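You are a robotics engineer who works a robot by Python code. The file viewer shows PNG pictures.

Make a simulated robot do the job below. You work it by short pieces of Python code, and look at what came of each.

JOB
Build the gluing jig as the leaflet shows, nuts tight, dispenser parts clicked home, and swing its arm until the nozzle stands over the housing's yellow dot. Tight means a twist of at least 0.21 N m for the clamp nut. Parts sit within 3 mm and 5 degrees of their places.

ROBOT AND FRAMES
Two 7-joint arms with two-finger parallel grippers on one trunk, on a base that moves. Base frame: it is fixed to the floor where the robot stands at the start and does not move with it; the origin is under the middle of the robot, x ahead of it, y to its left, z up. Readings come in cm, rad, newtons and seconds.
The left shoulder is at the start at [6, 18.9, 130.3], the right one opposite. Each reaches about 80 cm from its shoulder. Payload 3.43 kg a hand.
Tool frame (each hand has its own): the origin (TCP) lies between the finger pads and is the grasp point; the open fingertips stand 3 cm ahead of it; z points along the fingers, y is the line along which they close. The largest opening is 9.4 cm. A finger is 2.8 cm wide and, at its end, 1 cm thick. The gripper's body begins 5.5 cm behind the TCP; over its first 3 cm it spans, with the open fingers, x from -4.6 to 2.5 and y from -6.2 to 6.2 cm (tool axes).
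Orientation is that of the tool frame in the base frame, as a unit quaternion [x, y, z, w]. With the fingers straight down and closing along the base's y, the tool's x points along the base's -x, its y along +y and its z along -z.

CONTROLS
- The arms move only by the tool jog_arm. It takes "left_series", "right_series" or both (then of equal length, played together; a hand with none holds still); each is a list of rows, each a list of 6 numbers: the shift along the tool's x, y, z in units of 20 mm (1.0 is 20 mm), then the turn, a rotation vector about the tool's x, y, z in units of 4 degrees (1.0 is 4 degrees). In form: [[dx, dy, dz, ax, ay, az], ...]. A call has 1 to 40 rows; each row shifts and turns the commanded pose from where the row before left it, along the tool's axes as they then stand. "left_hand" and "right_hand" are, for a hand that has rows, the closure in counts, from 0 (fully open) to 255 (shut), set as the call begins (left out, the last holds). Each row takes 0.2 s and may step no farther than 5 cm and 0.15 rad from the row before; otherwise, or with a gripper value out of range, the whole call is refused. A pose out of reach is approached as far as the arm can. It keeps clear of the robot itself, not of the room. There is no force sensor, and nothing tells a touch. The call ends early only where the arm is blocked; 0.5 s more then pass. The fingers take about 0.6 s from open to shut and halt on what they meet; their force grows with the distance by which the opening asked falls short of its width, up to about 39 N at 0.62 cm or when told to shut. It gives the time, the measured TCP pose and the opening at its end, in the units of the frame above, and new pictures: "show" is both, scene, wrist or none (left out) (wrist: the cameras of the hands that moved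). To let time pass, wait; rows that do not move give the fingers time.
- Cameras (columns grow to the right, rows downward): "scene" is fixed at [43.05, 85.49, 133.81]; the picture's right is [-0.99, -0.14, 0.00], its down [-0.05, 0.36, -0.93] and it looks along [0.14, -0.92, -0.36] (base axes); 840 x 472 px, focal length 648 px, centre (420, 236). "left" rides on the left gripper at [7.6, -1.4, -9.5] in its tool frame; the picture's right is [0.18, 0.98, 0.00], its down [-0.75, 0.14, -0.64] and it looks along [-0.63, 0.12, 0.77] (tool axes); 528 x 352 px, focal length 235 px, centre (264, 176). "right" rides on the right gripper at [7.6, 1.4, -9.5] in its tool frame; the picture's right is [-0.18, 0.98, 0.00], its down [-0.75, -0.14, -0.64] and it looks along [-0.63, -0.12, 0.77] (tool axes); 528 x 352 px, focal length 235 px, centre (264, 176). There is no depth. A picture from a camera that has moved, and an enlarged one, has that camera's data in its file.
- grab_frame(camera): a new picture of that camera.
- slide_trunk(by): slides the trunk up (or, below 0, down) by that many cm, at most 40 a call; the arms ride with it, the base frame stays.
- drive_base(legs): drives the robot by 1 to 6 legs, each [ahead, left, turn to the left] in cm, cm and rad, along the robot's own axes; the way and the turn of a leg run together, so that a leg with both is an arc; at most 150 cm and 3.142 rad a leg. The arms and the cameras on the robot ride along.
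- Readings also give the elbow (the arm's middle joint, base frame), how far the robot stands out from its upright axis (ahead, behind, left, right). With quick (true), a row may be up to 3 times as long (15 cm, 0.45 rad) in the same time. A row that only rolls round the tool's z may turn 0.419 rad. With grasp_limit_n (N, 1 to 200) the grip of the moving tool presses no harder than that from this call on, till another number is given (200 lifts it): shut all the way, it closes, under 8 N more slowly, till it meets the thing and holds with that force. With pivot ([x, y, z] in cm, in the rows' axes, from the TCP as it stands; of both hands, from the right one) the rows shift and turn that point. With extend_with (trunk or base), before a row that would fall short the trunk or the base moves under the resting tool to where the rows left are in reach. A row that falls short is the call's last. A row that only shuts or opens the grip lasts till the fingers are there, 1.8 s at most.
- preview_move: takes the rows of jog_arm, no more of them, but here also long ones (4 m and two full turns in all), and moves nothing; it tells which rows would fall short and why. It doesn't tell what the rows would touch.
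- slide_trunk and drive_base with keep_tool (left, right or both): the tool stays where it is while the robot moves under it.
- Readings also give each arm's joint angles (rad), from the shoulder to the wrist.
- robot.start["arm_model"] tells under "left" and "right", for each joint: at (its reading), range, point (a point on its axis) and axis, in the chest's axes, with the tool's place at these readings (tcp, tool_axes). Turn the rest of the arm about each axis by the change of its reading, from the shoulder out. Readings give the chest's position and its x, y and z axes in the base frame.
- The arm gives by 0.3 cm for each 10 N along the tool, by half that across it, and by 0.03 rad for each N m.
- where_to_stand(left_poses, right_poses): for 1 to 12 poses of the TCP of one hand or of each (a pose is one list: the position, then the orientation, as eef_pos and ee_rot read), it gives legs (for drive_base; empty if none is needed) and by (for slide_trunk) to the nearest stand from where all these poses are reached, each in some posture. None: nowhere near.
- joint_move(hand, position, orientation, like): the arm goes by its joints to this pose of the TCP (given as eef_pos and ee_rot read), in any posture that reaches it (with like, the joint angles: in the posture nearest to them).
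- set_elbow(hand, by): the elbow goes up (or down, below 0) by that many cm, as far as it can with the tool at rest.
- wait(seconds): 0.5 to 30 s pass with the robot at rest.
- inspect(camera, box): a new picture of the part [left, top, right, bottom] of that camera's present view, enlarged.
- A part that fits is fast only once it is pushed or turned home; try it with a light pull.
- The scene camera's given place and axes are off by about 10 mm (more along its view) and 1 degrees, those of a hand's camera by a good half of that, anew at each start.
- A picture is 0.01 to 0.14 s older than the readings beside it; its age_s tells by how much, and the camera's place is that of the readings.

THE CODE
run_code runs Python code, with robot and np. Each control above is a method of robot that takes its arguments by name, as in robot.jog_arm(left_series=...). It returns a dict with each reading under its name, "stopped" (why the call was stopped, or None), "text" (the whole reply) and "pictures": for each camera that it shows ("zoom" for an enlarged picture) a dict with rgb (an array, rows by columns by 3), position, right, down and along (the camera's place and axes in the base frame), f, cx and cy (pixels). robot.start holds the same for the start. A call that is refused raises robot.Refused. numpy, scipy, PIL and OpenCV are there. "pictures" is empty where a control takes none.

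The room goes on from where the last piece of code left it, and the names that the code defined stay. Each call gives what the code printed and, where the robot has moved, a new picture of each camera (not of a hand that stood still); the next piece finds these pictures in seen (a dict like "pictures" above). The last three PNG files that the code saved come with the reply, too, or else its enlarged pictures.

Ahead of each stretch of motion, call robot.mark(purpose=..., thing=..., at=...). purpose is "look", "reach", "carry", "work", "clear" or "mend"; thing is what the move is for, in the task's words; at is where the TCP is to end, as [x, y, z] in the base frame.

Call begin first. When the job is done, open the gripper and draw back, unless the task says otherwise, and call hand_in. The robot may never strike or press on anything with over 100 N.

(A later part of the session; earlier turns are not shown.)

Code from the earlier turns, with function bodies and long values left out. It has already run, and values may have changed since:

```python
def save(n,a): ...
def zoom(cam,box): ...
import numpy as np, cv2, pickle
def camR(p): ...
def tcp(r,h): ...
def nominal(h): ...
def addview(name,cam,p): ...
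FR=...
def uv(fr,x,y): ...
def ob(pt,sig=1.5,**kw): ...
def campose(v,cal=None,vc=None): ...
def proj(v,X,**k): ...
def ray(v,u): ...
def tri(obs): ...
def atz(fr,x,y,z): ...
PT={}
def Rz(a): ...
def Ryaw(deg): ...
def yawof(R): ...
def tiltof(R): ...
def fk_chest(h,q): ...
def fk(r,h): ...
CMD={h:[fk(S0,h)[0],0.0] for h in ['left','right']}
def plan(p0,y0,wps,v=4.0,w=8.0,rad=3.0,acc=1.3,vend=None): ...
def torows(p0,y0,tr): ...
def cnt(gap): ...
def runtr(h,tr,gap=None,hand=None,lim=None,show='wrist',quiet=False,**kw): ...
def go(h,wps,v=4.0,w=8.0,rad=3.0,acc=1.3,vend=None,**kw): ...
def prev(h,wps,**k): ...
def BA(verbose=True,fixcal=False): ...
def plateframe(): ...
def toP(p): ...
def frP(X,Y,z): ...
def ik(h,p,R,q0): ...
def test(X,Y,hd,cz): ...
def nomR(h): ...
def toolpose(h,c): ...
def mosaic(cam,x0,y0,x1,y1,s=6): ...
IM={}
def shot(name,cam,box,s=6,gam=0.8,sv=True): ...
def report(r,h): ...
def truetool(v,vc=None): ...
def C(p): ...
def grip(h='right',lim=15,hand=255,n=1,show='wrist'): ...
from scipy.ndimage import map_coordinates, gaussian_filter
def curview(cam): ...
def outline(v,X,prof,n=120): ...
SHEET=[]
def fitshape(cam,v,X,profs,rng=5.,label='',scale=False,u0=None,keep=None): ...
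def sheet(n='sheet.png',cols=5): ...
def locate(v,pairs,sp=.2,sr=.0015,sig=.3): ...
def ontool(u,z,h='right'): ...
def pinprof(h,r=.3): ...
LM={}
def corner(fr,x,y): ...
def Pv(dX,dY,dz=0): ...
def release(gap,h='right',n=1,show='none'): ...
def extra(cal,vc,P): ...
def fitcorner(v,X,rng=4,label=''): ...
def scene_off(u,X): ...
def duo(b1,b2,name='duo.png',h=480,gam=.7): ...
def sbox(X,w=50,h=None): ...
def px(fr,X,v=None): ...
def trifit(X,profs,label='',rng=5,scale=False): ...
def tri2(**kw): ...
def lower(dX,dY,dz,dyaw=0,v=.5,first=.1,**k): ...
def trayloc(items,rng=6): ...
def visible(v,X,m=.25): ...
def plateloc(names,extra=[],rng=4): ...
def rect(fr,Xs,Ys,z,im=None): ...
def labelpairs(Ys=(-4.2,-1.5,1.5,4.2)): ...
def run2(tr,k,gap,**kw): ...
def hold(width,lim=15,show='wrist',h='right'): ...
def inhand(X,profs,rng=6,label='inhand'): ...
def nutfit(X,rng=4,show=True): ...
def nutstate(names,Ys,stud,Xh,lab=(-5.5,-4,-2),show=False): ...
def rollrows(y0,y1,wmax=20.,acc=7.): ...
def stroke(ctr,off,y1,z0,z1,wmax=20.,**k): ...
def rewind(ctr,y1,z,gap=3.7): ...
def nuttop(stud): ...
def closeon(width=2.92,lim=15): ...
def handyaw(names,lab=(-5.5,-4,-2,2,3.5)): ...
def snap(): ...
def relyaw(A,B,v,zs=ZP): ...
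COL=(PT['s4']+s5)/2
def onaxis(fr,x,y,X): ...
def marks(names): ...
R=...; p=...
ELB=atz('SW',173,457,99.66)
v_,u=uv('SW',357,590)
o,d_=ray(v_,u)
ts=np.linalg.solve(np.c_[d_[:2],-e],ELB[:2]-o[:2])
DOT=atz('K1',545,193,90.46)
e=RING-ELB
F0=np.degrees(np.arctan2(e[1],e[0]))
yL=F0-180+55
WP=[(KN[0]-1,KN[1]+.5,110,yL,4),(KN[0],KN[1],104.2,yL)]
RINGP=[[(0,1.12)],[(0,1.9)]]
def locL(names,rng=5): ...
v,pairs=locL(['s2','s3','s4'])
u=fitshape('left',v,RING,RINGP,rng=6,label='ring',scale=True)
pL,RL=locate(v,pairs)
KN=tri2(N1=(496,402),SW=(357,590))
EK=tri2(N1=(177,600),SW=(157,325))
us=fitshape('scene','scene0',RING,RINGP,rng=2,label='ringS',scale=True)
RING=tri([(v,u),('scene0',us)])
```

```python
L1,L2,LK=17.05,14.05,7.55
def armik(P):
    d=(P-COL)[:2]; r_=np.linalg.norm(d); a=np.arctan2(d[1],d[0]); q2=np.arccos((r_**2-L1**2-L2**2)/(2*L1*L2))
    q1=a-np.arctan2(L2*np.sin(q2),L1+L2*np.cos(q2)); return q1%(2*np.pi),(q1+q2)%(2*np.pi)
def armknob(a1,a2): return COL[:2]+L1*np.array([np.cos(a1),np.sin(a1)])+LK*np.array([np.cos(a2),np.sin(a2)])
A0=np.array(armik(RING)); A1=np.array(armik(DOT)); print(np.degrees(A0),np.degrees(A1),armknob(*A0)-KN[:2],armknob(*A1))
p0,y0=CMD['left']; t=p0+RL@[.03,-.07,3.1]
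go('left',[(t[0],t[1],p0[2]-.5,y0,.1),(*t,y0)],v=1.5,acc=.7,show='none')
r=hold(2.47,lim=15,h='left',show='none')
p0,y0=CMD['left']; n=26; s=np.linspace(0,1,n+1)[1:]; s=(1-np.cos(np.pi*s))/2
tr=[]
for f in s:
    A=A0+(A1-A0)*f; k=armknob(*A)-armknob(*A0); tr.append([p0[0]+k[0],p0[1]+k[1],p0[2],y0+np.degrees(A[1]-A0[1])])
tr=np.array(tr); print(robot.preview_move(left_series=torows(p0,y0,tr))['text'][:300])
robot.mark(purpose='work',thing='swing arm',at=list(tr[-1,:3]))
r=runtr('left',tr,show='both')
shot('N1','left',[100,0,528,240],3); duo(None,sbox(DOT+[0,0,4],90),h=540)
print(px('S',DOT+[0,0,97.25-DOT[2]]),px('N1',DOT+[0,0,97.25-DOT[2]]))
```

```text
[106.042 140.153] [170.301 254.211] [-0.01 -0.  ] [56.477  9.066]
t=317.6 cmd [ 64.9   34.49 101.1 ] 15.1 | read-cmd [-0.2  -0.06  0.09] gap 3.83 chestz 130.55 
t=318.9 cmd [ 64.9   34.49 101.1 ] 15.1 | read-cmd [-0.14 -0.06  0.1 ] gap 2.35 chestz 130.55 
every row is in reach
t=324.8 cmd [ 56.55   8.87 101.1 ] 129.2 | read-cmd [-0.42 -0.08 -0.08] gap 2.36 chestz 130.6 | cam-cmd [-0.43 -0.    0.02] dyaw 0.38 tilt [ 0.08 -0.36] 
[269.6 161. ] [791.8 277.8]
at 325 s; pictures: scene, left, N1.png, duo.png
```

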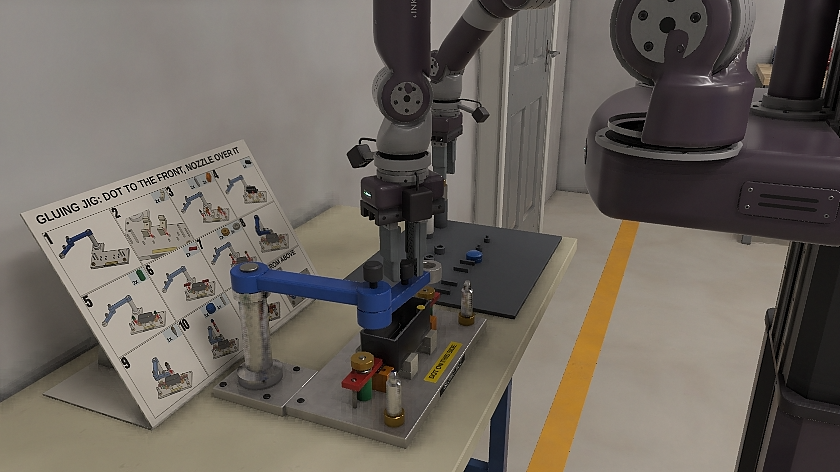

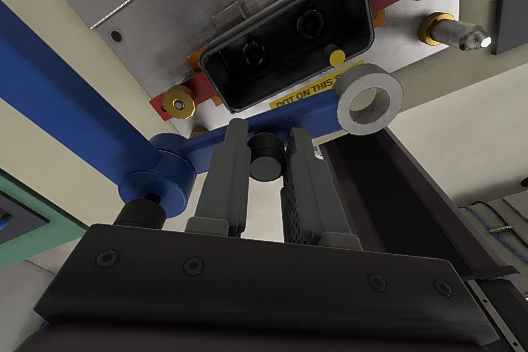

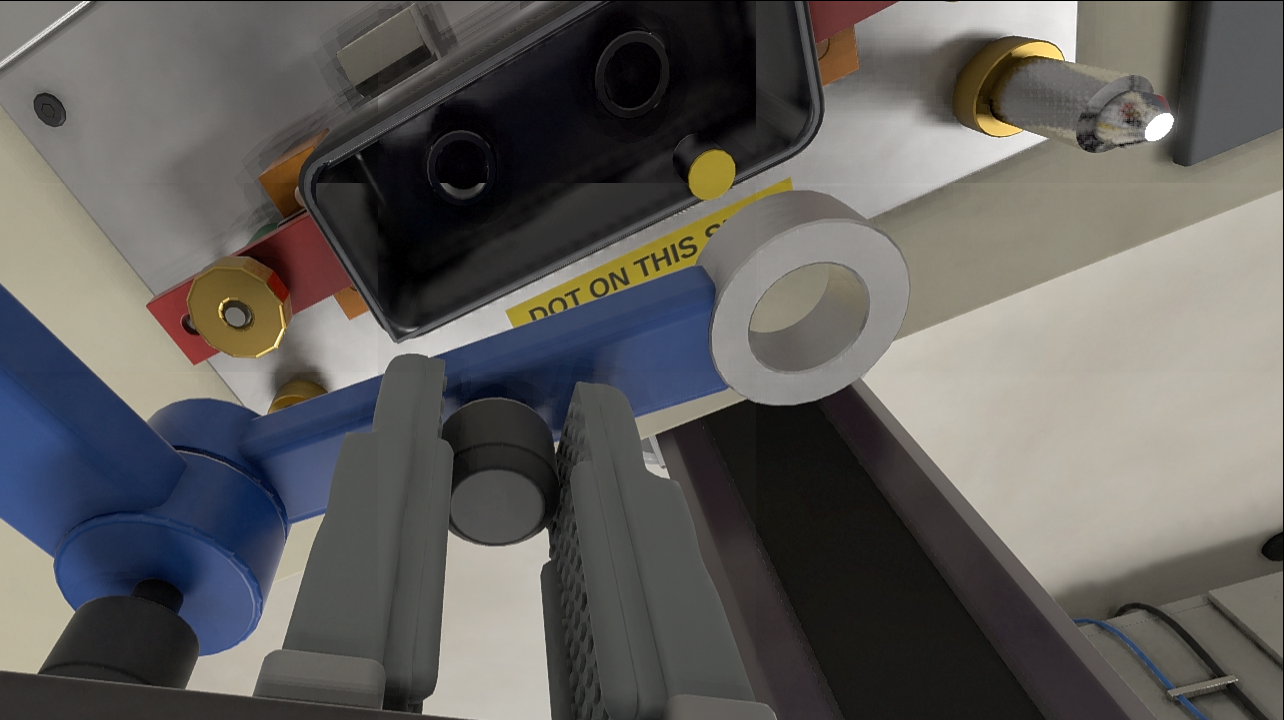

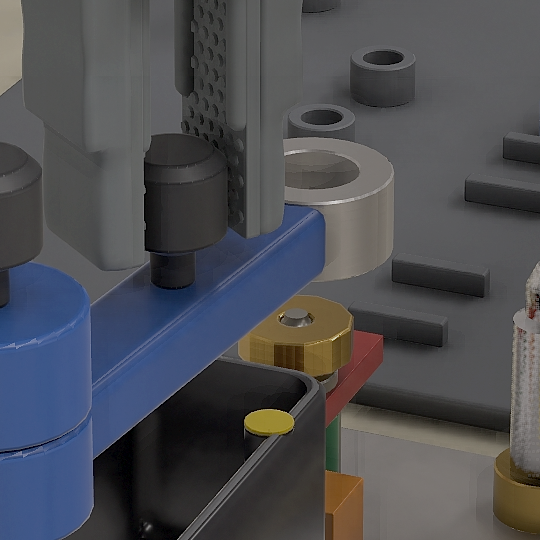

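```python
def ringdot(guess,names=('s2','bushR','studL','l1','l4')):
    v,pairs=locL(list(names)); pL,RL=locate(v,pairs)
    out=[]
    for X,prof,lab in [(guess,RINGP,'ring'),(DOT,[[(0,.6)]],'dot')]:
        u=fitshape('left',v,X,prof,rng=5,label=lab); us=fitshape('scene','scene0',X,prof,rng=2.5,label=lab+'S'); Y=tri([(v,u),('scene0',us)]); out.append(Y)
        print(lab,toP(Y),[round(float(np.linalg.norm(proj(a,Y)-b)*6),1) for a,b in [(v,u),('scene0',us)]])
    return out[0],out[1],pL,RL
g=tri2(N1=(808,316),S=(315,170))
Rg,Dt,pL,RL=ringdot(g); print('knob',toP(tri2(N1=(497,507),S=(174,151))),'in tool',RL.T@(tri2(N1=(497,507),S=(174,151))-pL), 'ring in tool',RL.T@(Rg-pL))
sheet()
```

```text
vc [-0.07  0.11 -0.06  0.07 -0.23 -0.88] res [1.0, 0.6, 1.4, 0.7, 0.9] true-cmd [-0.493  0.119 -0.042] dyaw 0.33 tilt [ 0.09 -0.36]
ring [-3.281 -3.372 97.194] [0.5, 0.2]
dot [-2.177 -3.454 90.428] [0.5, 0.3]
knob [ -2.697   3.118 100.197] in tool [-0.301  0.002  0.859] ring in tool [3.035 5.581 3.897]
at 325 s; pictures: sheet.png
```

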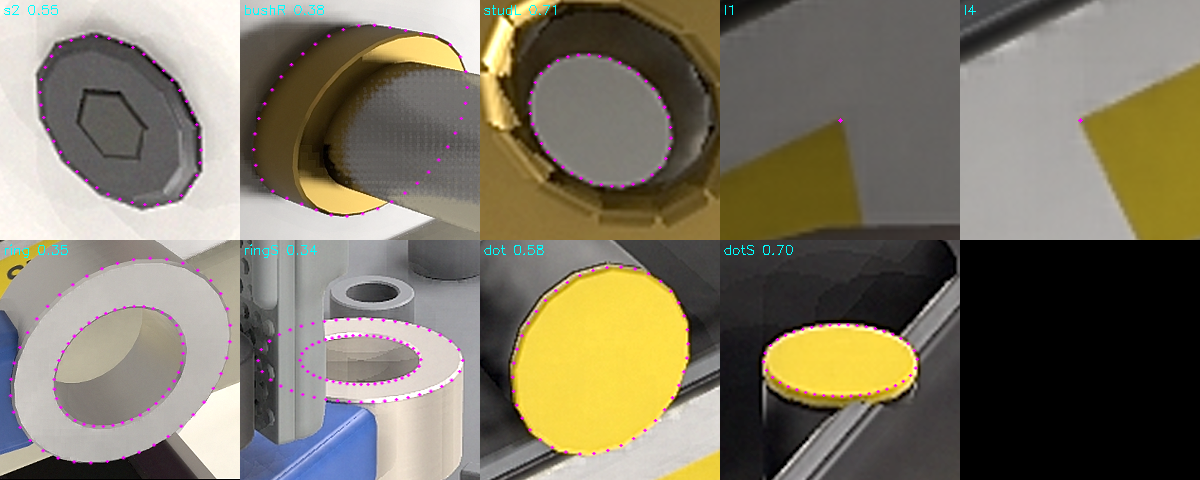

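```python
DOT=Dt.copy()
def nudge(Rg,Dt,gain=1.0):
    a,b=np.array(armik(Rg)),np.array(armik(Dt)); k=(armknob(*b)-armknob(*a))*gain; dy=np.degrees(b[1]-a[1])*gain; print('knob move',k,dy)
    p0,y0=CMD['left']; return runtr('left',np.array([[p0[0]+k[0]*f,p0[1]+k[1]*f,p0[2],y0+dy*f] for f in (.25,.6,.88,1)]))
r=nudge(Rg,Dt)
Rg,Dt,pL,RL=ringdot(DOT+[0,0,97.2-DOT[2]]); print('miss',toP(Rg)-toP(Dt)); sheet()
```

```text
knob move [ 0.562 -0.197] 4.504592874191448
t=325.8 cmd [ 57.11   8.67 101.1 ] 133.7 | read-cmd [-0.07 -0.16 -0.19] gap 2.35 chestz 130.51 | cam-cmd [-0.21 -0.13 -0.05] dyaw 0.21 tilt [ 0.06 -0.21] 
Traceback (most recent call last):
  File "code95", line 7, in <module>
    Rg,Dt,pL,RL=ringdot(DOT+[0,0,97.2-DOT[2]]); print('miss',toP(Rg)-toP(Dt)); sheet()
                ~~~~~~~^^^^^^^^^^^^^^^^^^^^^^^
  File "code94", line 3, in ringdot
    v,pairs=locL(list(names)); pL,RL=locate(v,pairs)
            ~~~~^^^^^^^^^^^^^
  File "code92", line 7, in locL
    pairs.append((X,fitshape('left',v,X,LM[n][1],label=n,rng=rng) if n in LM else fitcorner(v,X,rng+1,n)))
                                                                                  ~~~~~~~~~^^^^^^^^^^^^^
  File "code33", line 12, in fitcorner
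    q=P[np.argmin(P@b)].astype(np.float32)
        ~~~~~~~~~^^^^^
ValueError: attempt to get argmin of an empty sequence
at 326 s; pictures: scene, left, 1326_zoom.png, 1327_zoom.png, 1328_zoom.png
```

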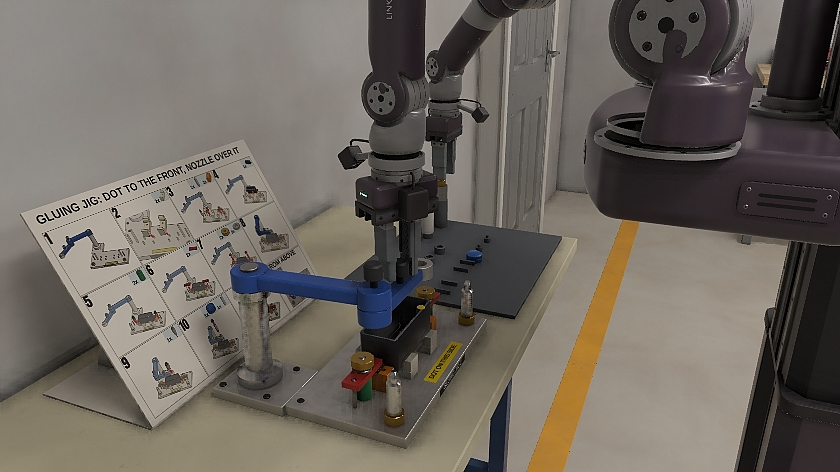

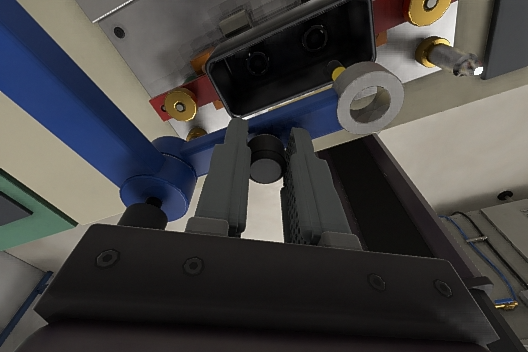

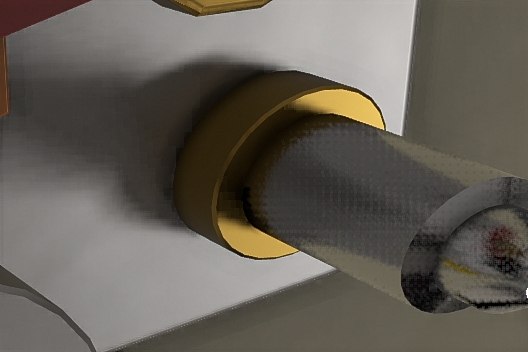

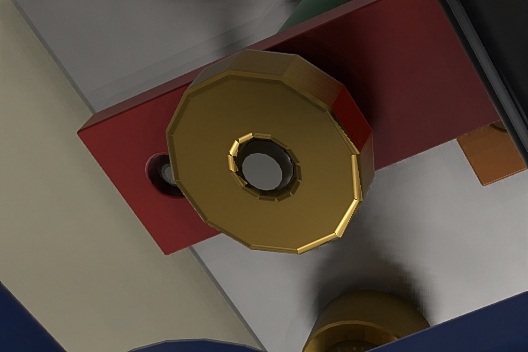

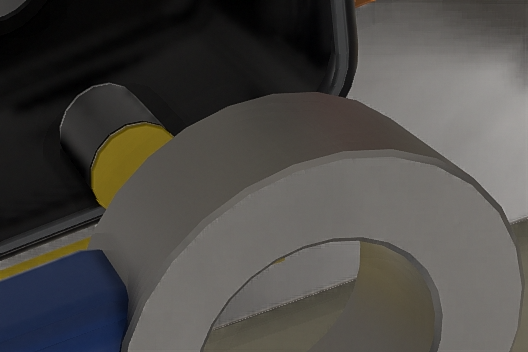

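```python
SHEET.clear()
def ringnow(names=('s2','bushR','studL')):
    v,pairs=locL(list(names)); pL,RL=locate(v,pairs); X=DOT+[0,0,97.2-DOT[2]]
    u=fitshape('left',v,X,RINGP,rng=8,label='ring'); us=fitshape('scene','scene0',X,RINGP,rng=4,label='ringS'); Y=tri([(v,u),('scene0',us)])
    o,d_=ray(v,u); print('ring-dot',toP(Y)-toP(DOT),[round(float(np.linalg.norm(proj(a,Y)-b)*6),1) for a,b in [(v,u),('scene0',us)]],'hand cam alone',toP(o+d_*(97.2-o[2])/d_[2])-toP(DOT))
    return Y
Rg=ringnow(); sheet()
```

```text
vc [-0.14  0.1  -0.11 -0.03  0.18 -2.29] res [0.8, 1.0, 0.2] true-cmd [-0.35  -0.022 -0.161] dyaw 0.08 tilt [ 0.05 -0.21]
ring-dot [ 0.278 -0.093  6.785] [2.5, 1.0] hand cam alone [ 0.247 -0.113  6.772]
at 326 s; pictures: sheet.png
```

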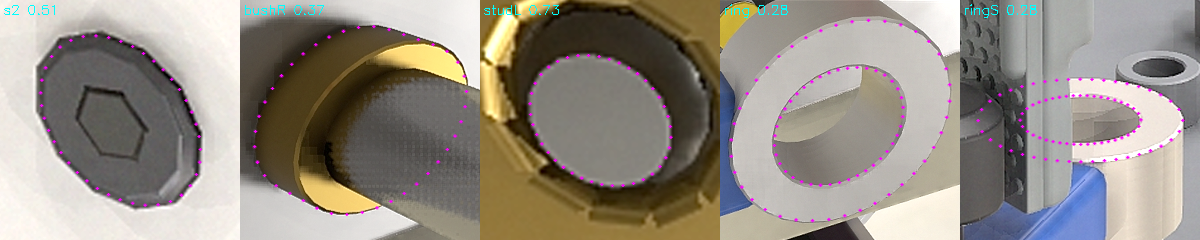

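```python
r=nudge(DOT+Pv(.26,-.10),DOT,gain=.85)
Rg=ringnow(); SHEET.clear(); duo(None,sbox(DOT+[0,0,4],70),h=420)
```

```text
knob move [-0.097  0.112] -0.8710123104665994
t=326.7 cmd [ 57.02   8.78 101.1 ] 132.8 | read-cmd [-0.09 -0.19 -0.03] gap 2.35 chestz 130.54 | cam-cmd [-0.08 -0.07 -0.15] dyaw 0.58 tilt [-0.23  0.02] 
vc [-0.15 -0.03 -0.01 -0.07 -0.02 -1.24] res [1.1, 0.7, 0.7] true-cmd [-0.228 -0.097 -0.168] dyaw 0.51 tilt [-0.23  0.02]
ring-dot [ 0.271 -0.03   6.794] [1.8, 0.7] hand cam alone [ 0.242 -0.048  6.772]
at 327 s; pictures: scene, duo.png
```

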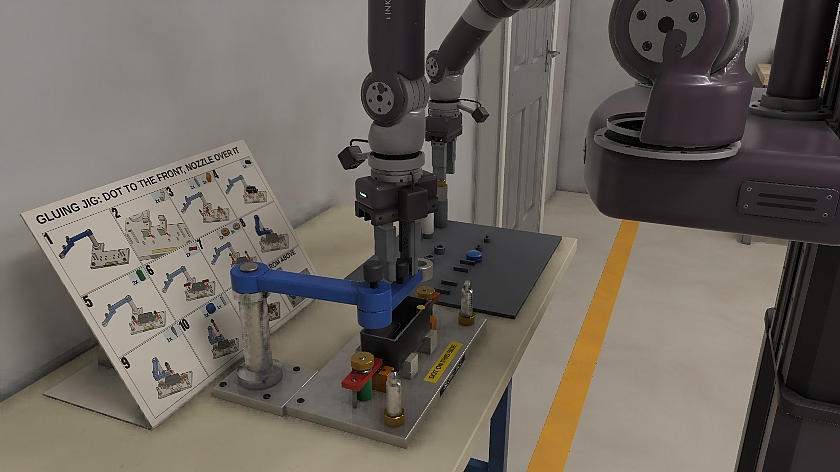

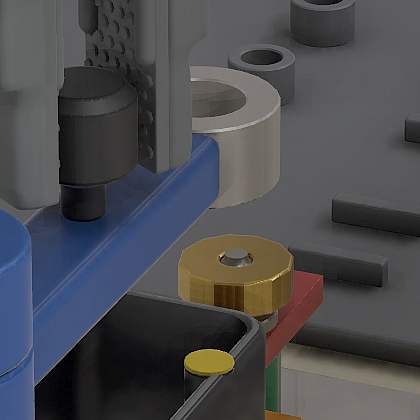

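```python
r=nudge(DOT+Pv(.255,-.04),DOT,gain=.9)
Rg=ringnow(); SHEET.clear()
```

```text
knob move [-0.112  0.065] -0.9239960568893989
t=327.5 cmd [ 56.9    8.85 101.1 ] 131.9 | read-cmd [-0.09 -0.2  -0.2 ] gap 2.34 chestz 130.43 | cam-cmd [-0.1  -0.18 -0.1 ] dyaw 0.47 tilt [-0.14  0.02] 
vc [-0.04  0.09 -0.05  0.32 -0.42 -0.68] res [1.2, 0.5, 1.2] true-cmd [-0.126 -0.085 -0.159] dyaw 0.43 tilt [-0.12  0.04]
ring-dot [0.2   0.051 6.778] [0.1, 0.0] hand cam alone [0.196 0.05  6.772]
at 328 s; pictures: scene, 1349_zoom.png, 1350_zoom.png, 1351_zoom.png
```

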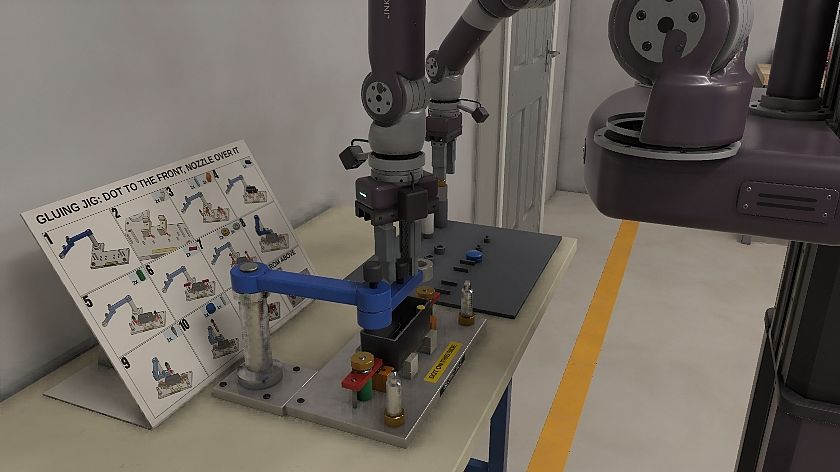

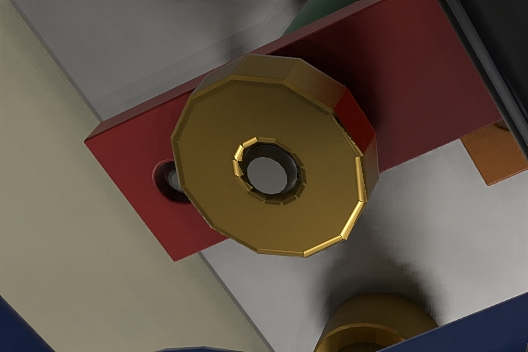

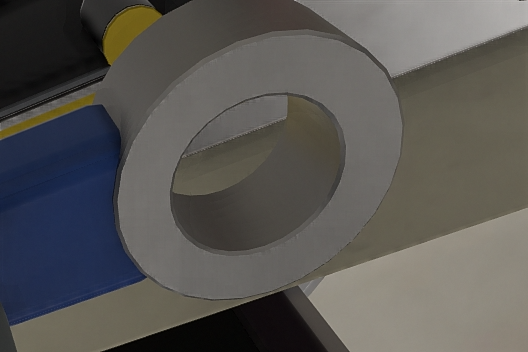

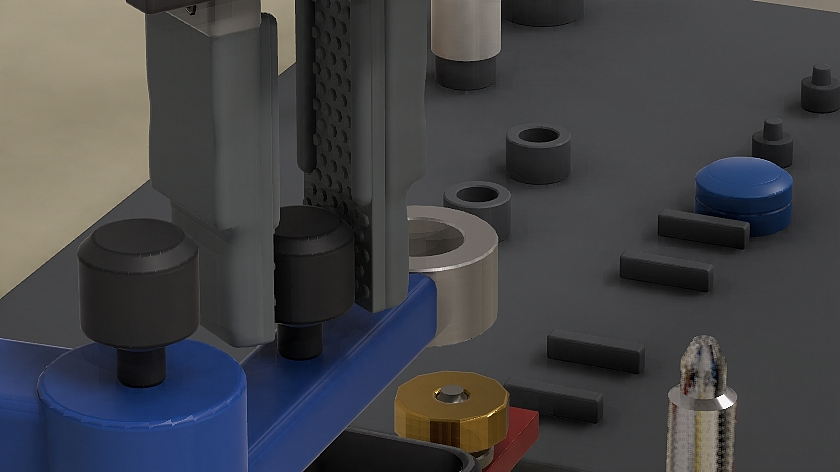

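```python
r=nudge(DOT+Pv(.2,.05),DOT,gain=1.0)
Rg=ringnow(); sheet()
```

```text
knob move [-0.115 -0.023] -0.8341546722971881
t=328.4 cmd [ 56.79   8.82 101.1 ] 131.0 | read-cmd [ 0.   -0.16 -0.2 ] gap 2.34 chestz 130.41 | cam-cmd [ 0.1  -0.17 -0.22] dyaw 0.50 tilt [-0.08  0.05] 
vc [-0.13  0.1   0.06  0.23 -0.16 -0.72] res [1.1, 0.4, 1.0] true-cmd [-0.031 -0.061 -0.159] dyaw 0.46 tilt [-0.07  0.06]
ring-dot [0.183 0.044 6.768] [0.5, 0.2] hand cam alone [0.189 0.048 6.772]
at 328 s; pictures: scene, sheet.png
```

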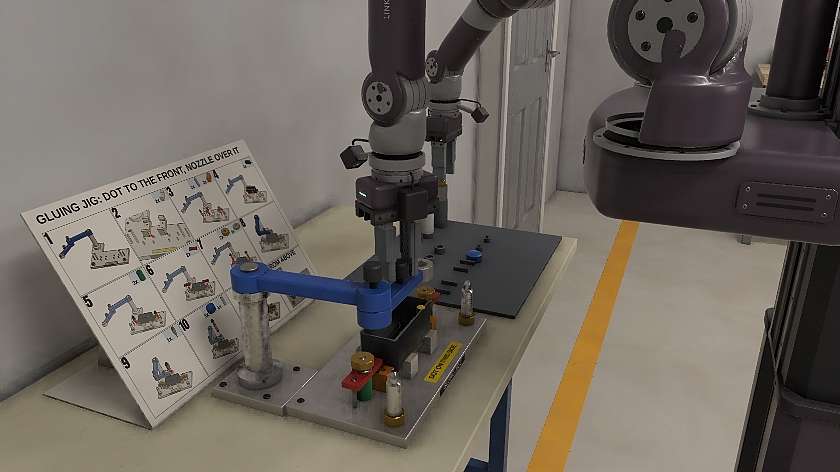

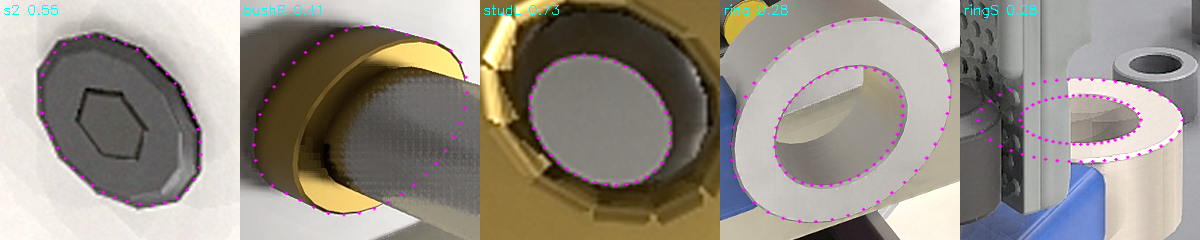

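```python
r=nudge(DOT+Pv(.185,.045),DOT,gain=1.0)
Rg=ringnow(); sheet()
```

```text
knob move [-0.106 -0.021] -0.7712263734232417
t=329.3 cmd [ 56.68   8.8  101.1 ] 130.3 | read-cmd [ 0.03 -0.05 -0.17] gap 2.34 chestz 130.42 | cam-cmd [ 0.13 -0.09 -0.13] dyaw 0.41 tilt [ 0.08 -0.09] 
vc [-0.16  0.11 -0.04  0.3  -0.11  0.15] res [0.3, 0.3, 0.7] true-cmd [-0.031  0.019 -0.161] dyaw 0.42 tilt [ 0.09 -0.07]
ring-dot [0.044 0.067 6.776] [0.6, 0.2] hand cam alone [0.036 0.062 6.772]
at 329 s; pictures: scene, sheet.png
```

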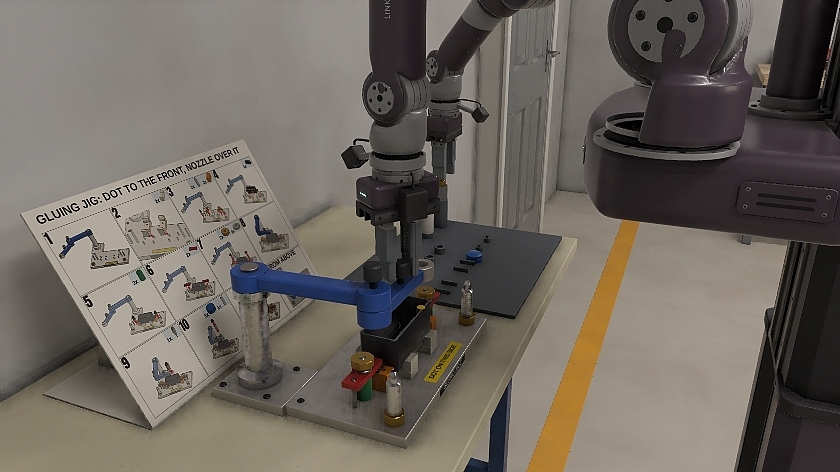

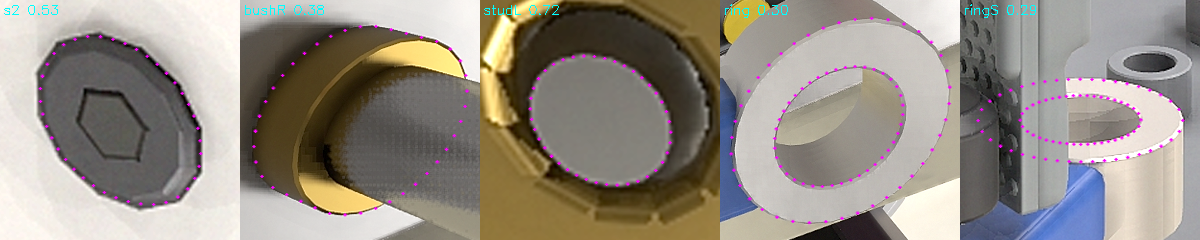

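```python
p0,y0=CMD['left']
robot.mark(purpose='clear',thing='swing arm',at=[34,44,112])
r=release(4.2,h='left',show='wrist')
Rg=ringnow(); SHEET.clear()
WP=[(p0[0],p0[1],110,y0,3),(42,27,112,110,8),(34,44,112,95)]
prev('left',WP)
r=go('left',WP,show='none')
us=fitshape('scene','scene0',Rg,RINGP,rng=2,label='ringS'); print(scene_off(us,Rg)); RING=Rg.copy()
sheet()
shot('K2','scene',[150,255,330,385],5)
```

```text
vc [-0.1  -0.05 -0.05 -0.13  0.08 -0.46] res [0.5, 0.3, 0.3] true-cmd [-0.175  0.075  0.058] dyaw -0.24 tilt [0.1  0.03]
ring-dot [-0.028  0.068  6.77 ] [0.7, 0.3] hand cam alone [-0.033  0.064  6.772]
16 rows: every row is in reach
t=335.0 cmd [ 34.  44. 112.] 95.0 | read-cmd [-0.08  0.02  0.01] gap 4.26 chestz 130.33 
[-0.006  0.   ]
at 335 s; pictures: scene, left, sheet.png, K2.png
```

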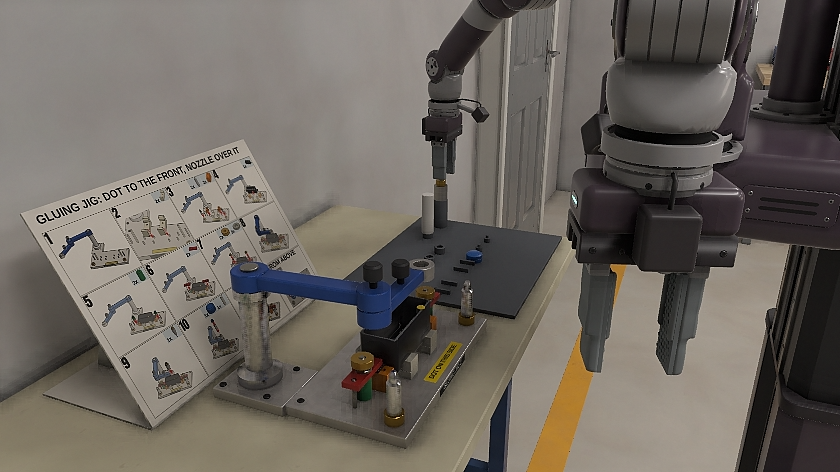

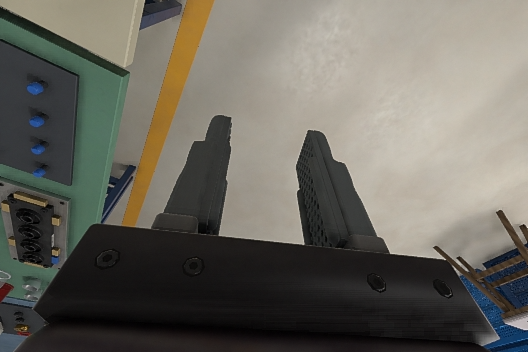

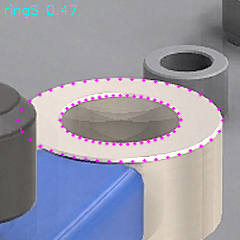

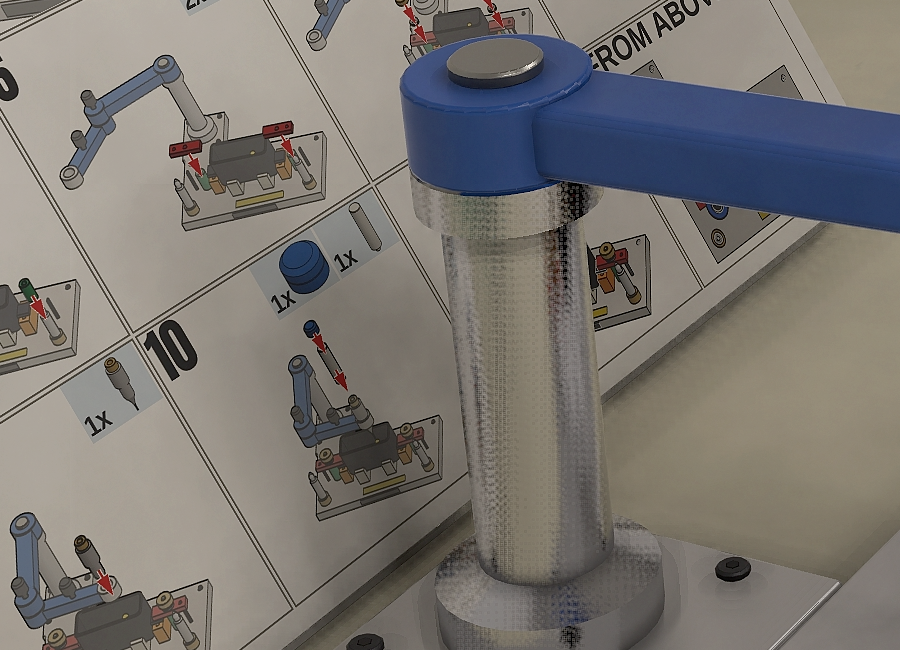

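```python
VT=[[(0,.52)],[(0,1.1)]]
v=curview('right')
p,R=locate(v,[(PT['valve'],fitshape('right',v,PT['valve'],VT,rng=6,scale=True,label='valve')),(PT['cart'],fitshape('right',v,PT['cart'],[[(0,1.1)]],rng=6,label='cart',scale=True))])
a=R.T@(PT['valve']-p); print(a,p,CMD['right'])
p0,y0=CMD['right']; t=p0+R@[a[0],a[1]-.02,a[2]+.72]
robot.mark(purpose='reach',thing='dispenser nozzle',at=list(t))
r=go('right',[(t[0],t[1],p0[2]-.4,y0,.1),(*t,y0)],v=1.5,acc=.6,vend=.5)
u=fitshape('right','rightT',[0,0,-.72],VT,rng=7,scale=True,label='top'); print(ontool(u,-.72))
sheet(); duo([200,70,340,230],sbox(PT['valve']-[0,0,3],60),h=420)
```

```text
vc [ 0.02 -0.01  0.08 -0.07 -0.    0.16] res [0.4, 0.3] true-cmd [-0.034  0.119  0.19 ] dyaw -0.07 tilt [-0.19  0.08]
[-0.524  0.249  3.755] [ 57.625 -51.161  97.394] [array([ 57.659, -51.279,  97.204]), np.float64(-14.980164935497353)]
t=336.7 cmd [ 58.21 -51.19  92.73] -15.0 | read-cmd [0.04 0.34 0.27] gap 4.1 chestz 130.33 | cam-cmd [-0.09  0.39  0.27] dyaw -0.01 tilt [-0.12  0.05] 
[ 0.067  0.036 -0.72 ]
at 337 s; pictures: scene, right, sheet.png, duo.png
```

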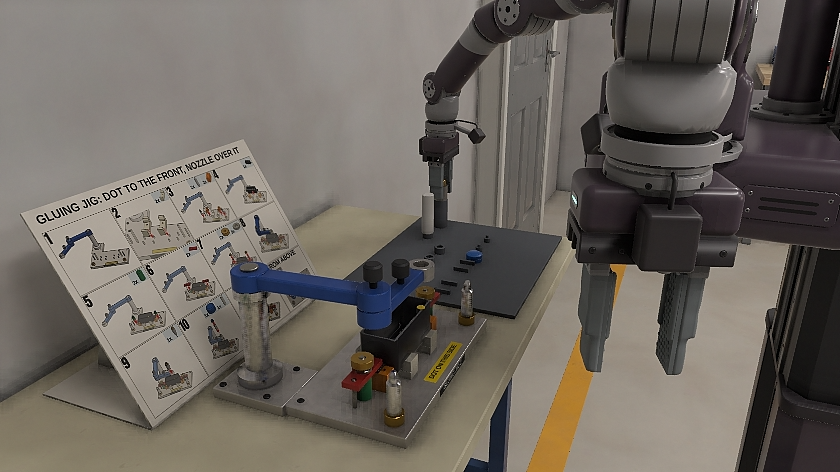

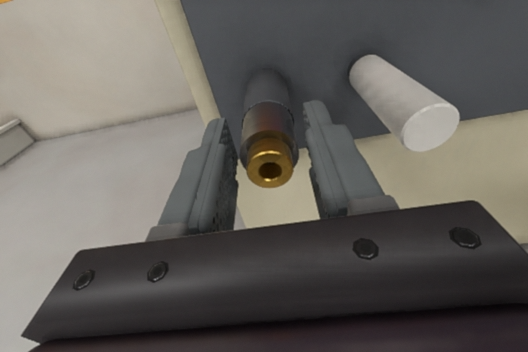

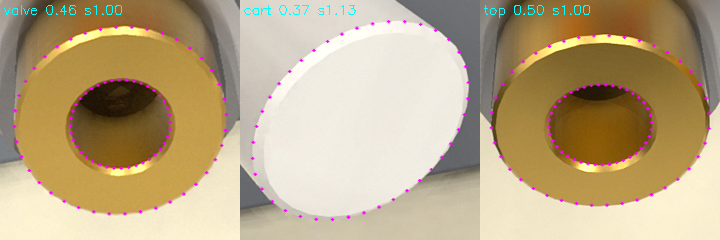

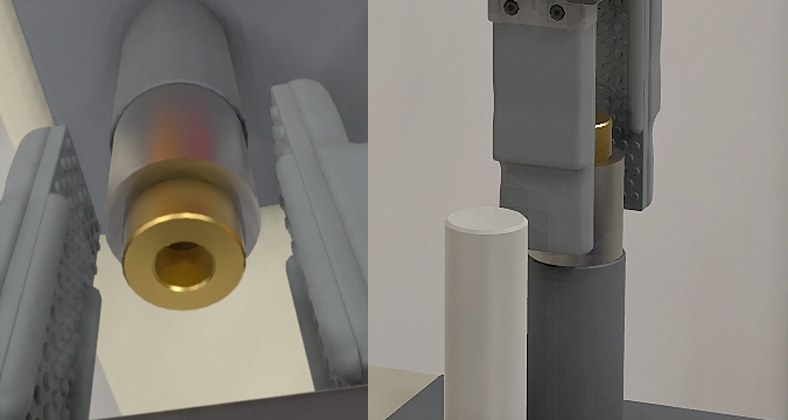

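```python
r=hold(3.0,lim=40,show='none')
p0,y0=CMD['right']; OF=np.array([0.1,0.25,0.2])
t=np.r_[RING[:2],108.3]-OF-Ryaw(y0)@[.05,0,0]
WP=[(p0[0],p0[1],106.5,y0,2.5),(t[0],t[1]-1.5,111,y0,2),(*t,y0)]
prev('right',WP,acc=.9)
robot.mark(purpose='carry',thing='dispenser nozzle',at=[RING[0],RING[1],101])
r=go('right',WP,acc=.9,vend=.6)
duo([150,0,400,230],sbox(RING+[0,0,5],100),h=600)
```

```text
t=337.2 cmd [ 58.21 -51.19  92.73] -15.0 | read-cmd [0.03 0.3  0.27] gap 2.89 chestz 130.33 
21 rows: every row is in reach
t=342.7 cmd [ 54.67   2.53 108.1 ] -15.0 | read-cmd [0.17 0.09 0.23] gap 2.89 chestz 130.17 | cam-cmd [0.02 0.28 0.14] dyaw 0.09 tilt [-0.21  0.04]
at 343 s; pictures: scene, right, duo.png
```

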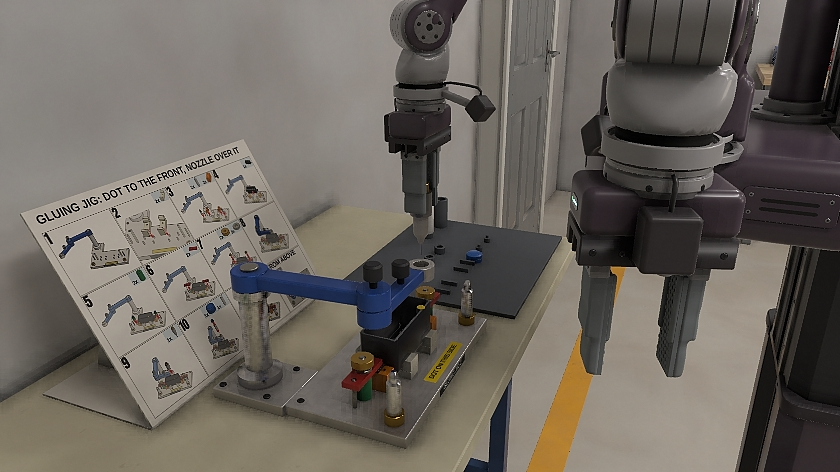

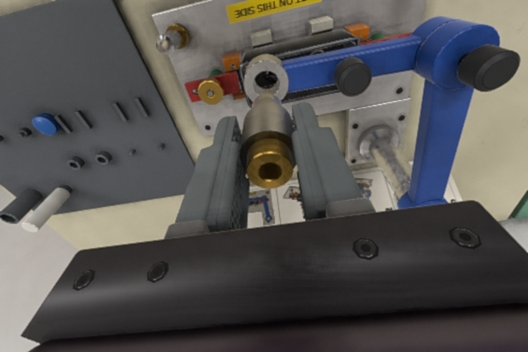

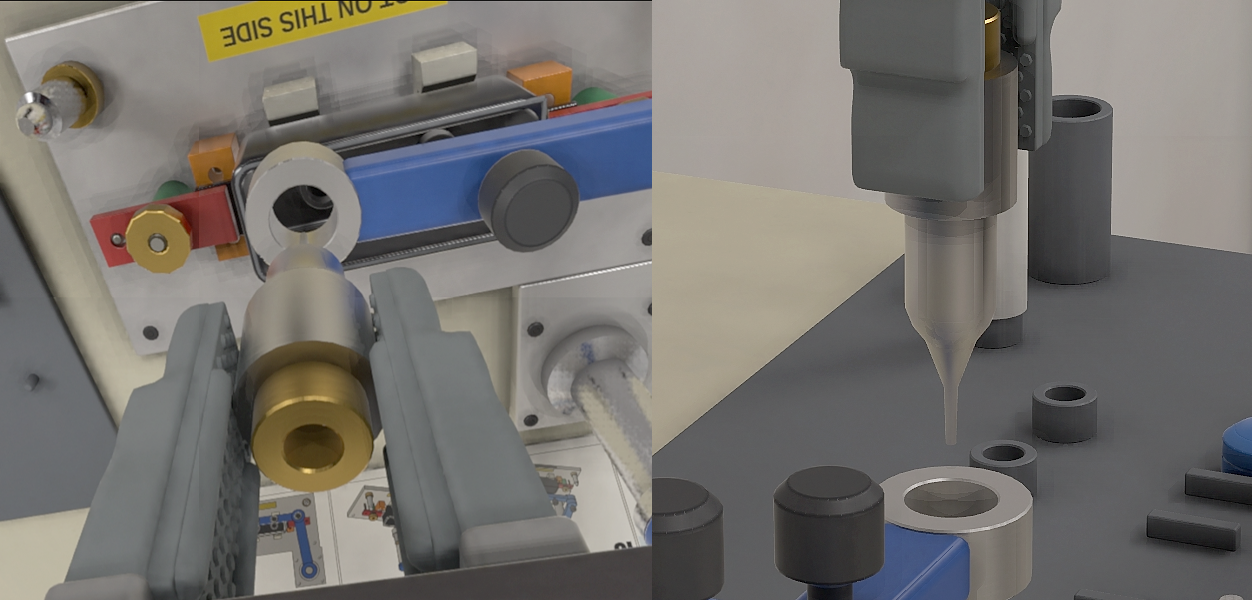

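```python
NRG=['l1','l2','l4','s1','s3','studR','bushR']
def ringfit():
    Y,e,u=trifit(RING,RINGP,'ring',rng=4); print('ring-dot',toP(Y)-toP(DOT),e); return Y
p,R=plateloc(NRG,rng=4); Rg=ringfit()
u=fitshape('right','rightT',[0,0,-.72],VT,rng=4,label='top'); a=ontool(u,-.72); print('top in hand',a)
tipT=tri2(H=(303,210),S=(951,441)); print('tip',toP(tipT)-toP(Rg),R.T@(tipT-p))
for z in (3.6,5.9,9.4): print(z,toP(p+R@[a[0],a[1],z])-toP(Rg),px('S',p+R@[a[0],a[1],z]))
sheet(cols=5)
```

```text
['l1', 's1', 's3', 'studR', 'bushR'] vc [ 0.05 -0.03  0.03 -0.05 -0.22 -0.05] res [1.0, 0.6, 0.2, 0.8, 0.4] true-cmd [0.078 0.253 0.17 ] dyaw 0.09 tilt [-0.2   0.03]
ring-dot [-0.026  0.066  6.767] [0.4, 0.2]
top in hand [ 0.043  0.028 -0.72 ]
tip [-0.451  0.231  1.51 ] [0.446 0.231 9.567]
3.6 [-0.029  0.026  7.476] [952.5 196.4]
5.9 [-0.037  0.025  5.176] [952.6 291.6]
9.4 [-0.049  0.024  1.676] [952.8 433.2]
at 343 s; pictures: sheet.png
```

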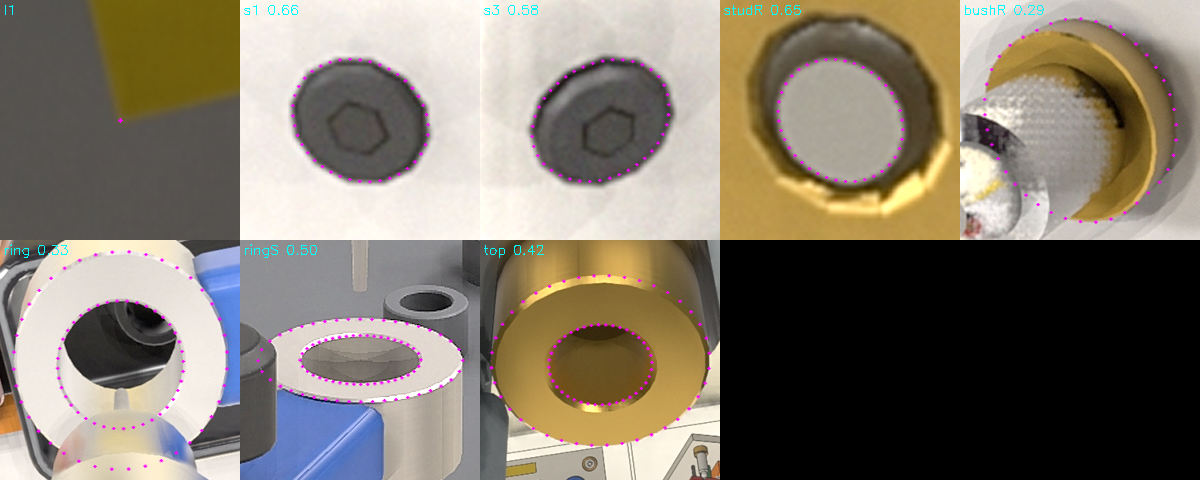

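```python
a0=a.copy()
def topstate(X,prof,names=NRG):
    p,R=plateloc(names,rng=4); u=fitshape('right','rightT',X,prof,rng=7,label='top'); SHEET.clear()
    print('TCP',(toP(p)-toP(RING)*[1,1,0]).round(3),'top px shift',(u-proj('rightT',X)).round(2)); return p,R
p0,y0=CMD['right']; t=p0+Pv(.03,-.025)
r=go('right',[(t[0],t[1],p0[2]-1,y0,.1),(t[0],t[1],p0[2]-4.8,y0)],v=1.5,acc=.7,vend=.5)
p,R=topstate(a0,VT); d=toP(p+R@[a0[0],a0[1],5.9])-toP(Rg); print(d); assert np.hypot(d[0],d[1])<.2
duo([215,60,325,200],sbox(RING+[0,0,1],60),name='d1.png',h=400)
r=lower(-d[0]*.8,-d[1]*.8,d[2]+2.28,v=.5,first=.15)
p,R=topstate(a0,VT); print('shoulder above ring',(p+R@[0,0,3.62])[2]-Rg[2])
duo([215,60,325,200],sbox(RING+[0,0,-1],70),h=480)
```

```text
t=344.2 cmd [ 54.7   2.5 103.3] -15.0 | read-cmd [0.03 0.26 0.53] gap 2.89 chestz 130.22 | cam-cmd [-0.01  0.29  0.47] dyaw 0.06 tilt [-0.11 -0.1 ] 
['l1', 'l2', 's3', 'studR', 'bushR'] vc [ 0.07 -0.   -0.12 -0.   -0.11 -0.18] res [1.1, 1.1, 0.6, 1.1, 1.0] true-cmd [0.06  0.284 0.354] dyaw 0.05 tilt [-0.1 -0.1]
TCP [  0.033  -0.003 103.654] top px shift [-0.04  0.04]
[-0.02   0.014  0.559]
t=346.1 cmd [ 54.71   2.48 100.46] -15.0 | read-cmd [0.07 0.3  0.5 ] gap 2.89 chestz 130.21 | cam-cmd [-0.12  0.24  0.53] dyaw 0.00 tilt [-0.27 -0.1 ] 
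['l1', 'l2', 'l4', 's3', 'studR', 'bushR'] vc [ 0.2   0.05 -0.08  0.12 -0.03  0.45] res [0.5, 0.7, 1.3, 1.0, 1.5, 1.0] true-cmd [0.08  0.292 0.455] dyaw 0.03 tilt [-0.27 -0.09]
TCP [  0.066  -0.001 100.915] top px shift [-0.04  0.04]
shoulder above ring 0.10048501690313572
at 346 s; pictures: scene, right, d1.png, duo.png
```

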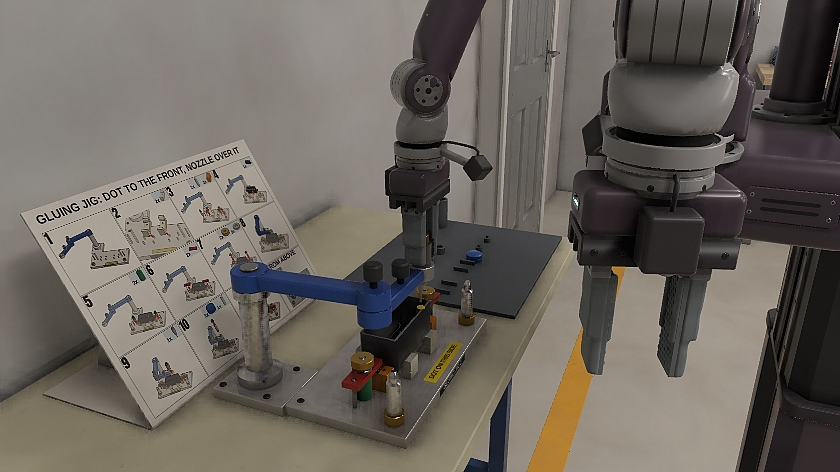

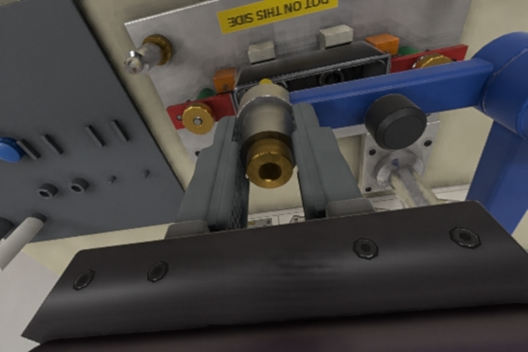

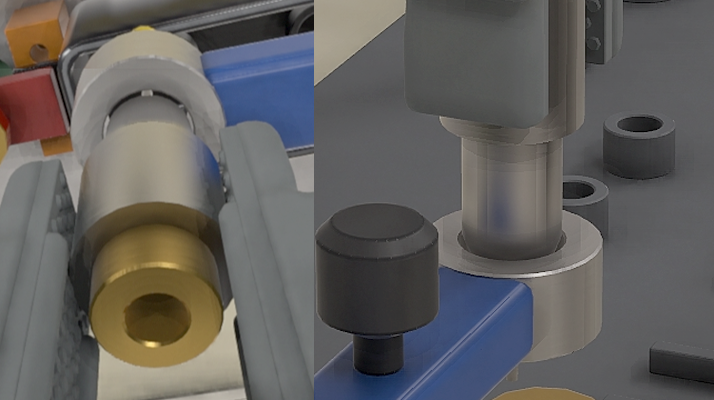

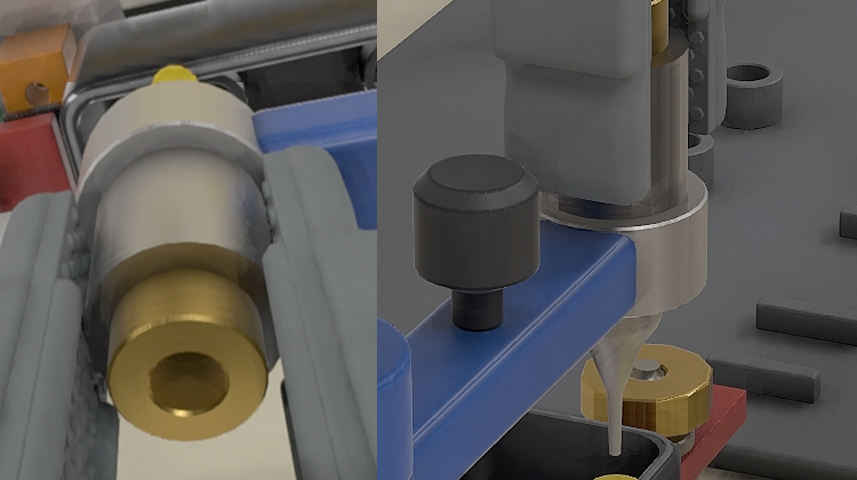

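```python
def scenepatch(X,w=14,h=None):
    b=[int(round(x)) for x in sbox(X,w,h)]; shot('SP','scene',b,6,sv=False); return b,IM['SP'].copy()
def scenemove(ref):
    b,A=ref; shot('SP','scene',[b[0]-4,b[1]-6,b[2]+4,b[3]+6],6,sv=False); B=IM['SP']
    f=lambda a:gaussian_filter(np.log(a.astype(np.float32)+10),(1,1,0))
    m=cv2.matchTemplate(f(B),f(A),cv2.TM_CCOEFF_NORMED); m=cv2.resize(m,None,fx=4,fy=4,interpolation=cv2.INTER_CUBIC); i,k=np.unravel_index(m.argmax(),m.shape)
    return 'right %.3f up %.3f cm (%.2f)'%(((k+.5)/4-.5-24)/43,-((i+.5)/4-.5-36)/40,m.max())
refT=scenepatch(RING-[0,0,4.3],9,14); refR=scenepatch(RING+Pv(-1.7,.3,-1.0),8,12)
p0,y0=CMD['right']; zc=p0[2]
robot.mark(purpose='work',thing='dispenser nozzle',at=[RING[0],RING[1],100.8])
r=go('right',[(p0[0]-.03,p0[1],zc-.75,y0)],v=.25,acc=.2)
p,R=topstate(a0,VT); print('needle',scenemove(refT),'ring',scenemove(refR))
duo(None,sbox(RING+[0,0,-1],70),h=480)
```

```text
t=347.1 cmd [54.68  2.48 99.71] -15.0 | read-cmd [0.08 0.3  1.25] gap 2.89 chestz 130.24 | cam-cmd [-0.03  0.26  1.27] dyaw -0.03 tilt [-0.06  0.05] 
['l1', 'l2', 'l4', 's3', 'studR', 'bushR'] vc [ 0.11  0.02 -0.07 -0.03  0.15  0.26] res [0.7, 1.1, 1.3, 1.4, 1.2, 0.9] true-cmd [0.078 0.28  1.199] dyaw -0.01 tilt [-0.07  0.04]
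TCP [  0.038  -0.02  100.91 ] top px shift [-0.04  0.04]
needle right -0.009 up 0.003 cm (1.00) ring right -0.009 up -0.009 cm (0.98)
at 347 s; pictures: scene, duo.png
```

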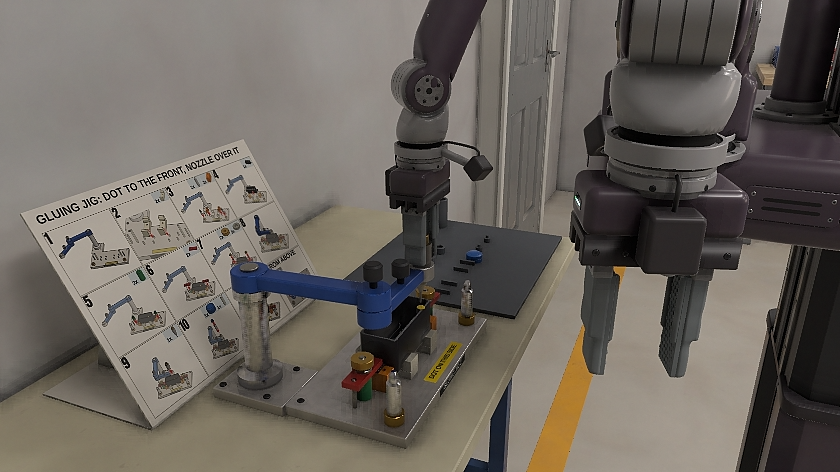

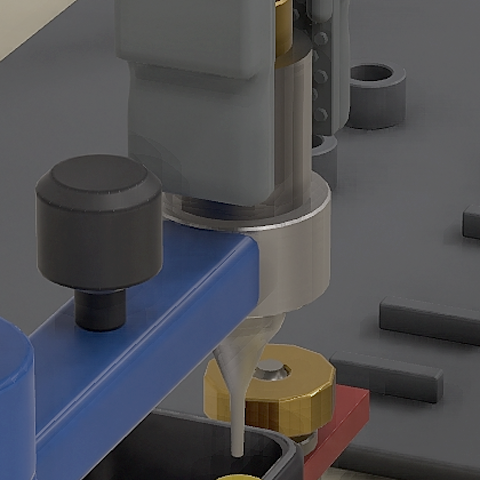

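```python
p0,y0=CMD['right']
r=go('right',[(p0[0],p0[1],100.85,y0)],v=.4,acc=.25)
p,R=topstate(a0,VT); print('needle',scenemove(refT),'ring',scenemove(refR))
duo(None,sbox(RING+[0,0,-1],70),h=400)
```

```text
t=348.1 cmd [ 54.68   2.48 100.85] -15.0 | read-cmd [0.08 0.32 0.11] gap 2.89 chestz 130.16 | cam-cmd [-0.03  0.27  0.13] dyaw 0.03 tilt [-0.14  0.06] 
['l1', 'l2', 'l4', 's3', 'studR', 'bushR'] vc [ 0.12  0.03 -0.07  0.04 -0.01 -0.06] res [0.7, 1.2, 1.2, 1.2, 1.4, 1.0] true-cmd [0.085 0.301 0.061] dyaw 0.02 tilt [-0.13  0.06]
TCP [  0.039   0.002 100.911] top px shift [-0.04  0.08]
needle right 0.009 up -0.003 cm (1.00) ring right 0.009 up -0.022 cm (0.96)
at 348 s; pictures: scene, duo.png
```

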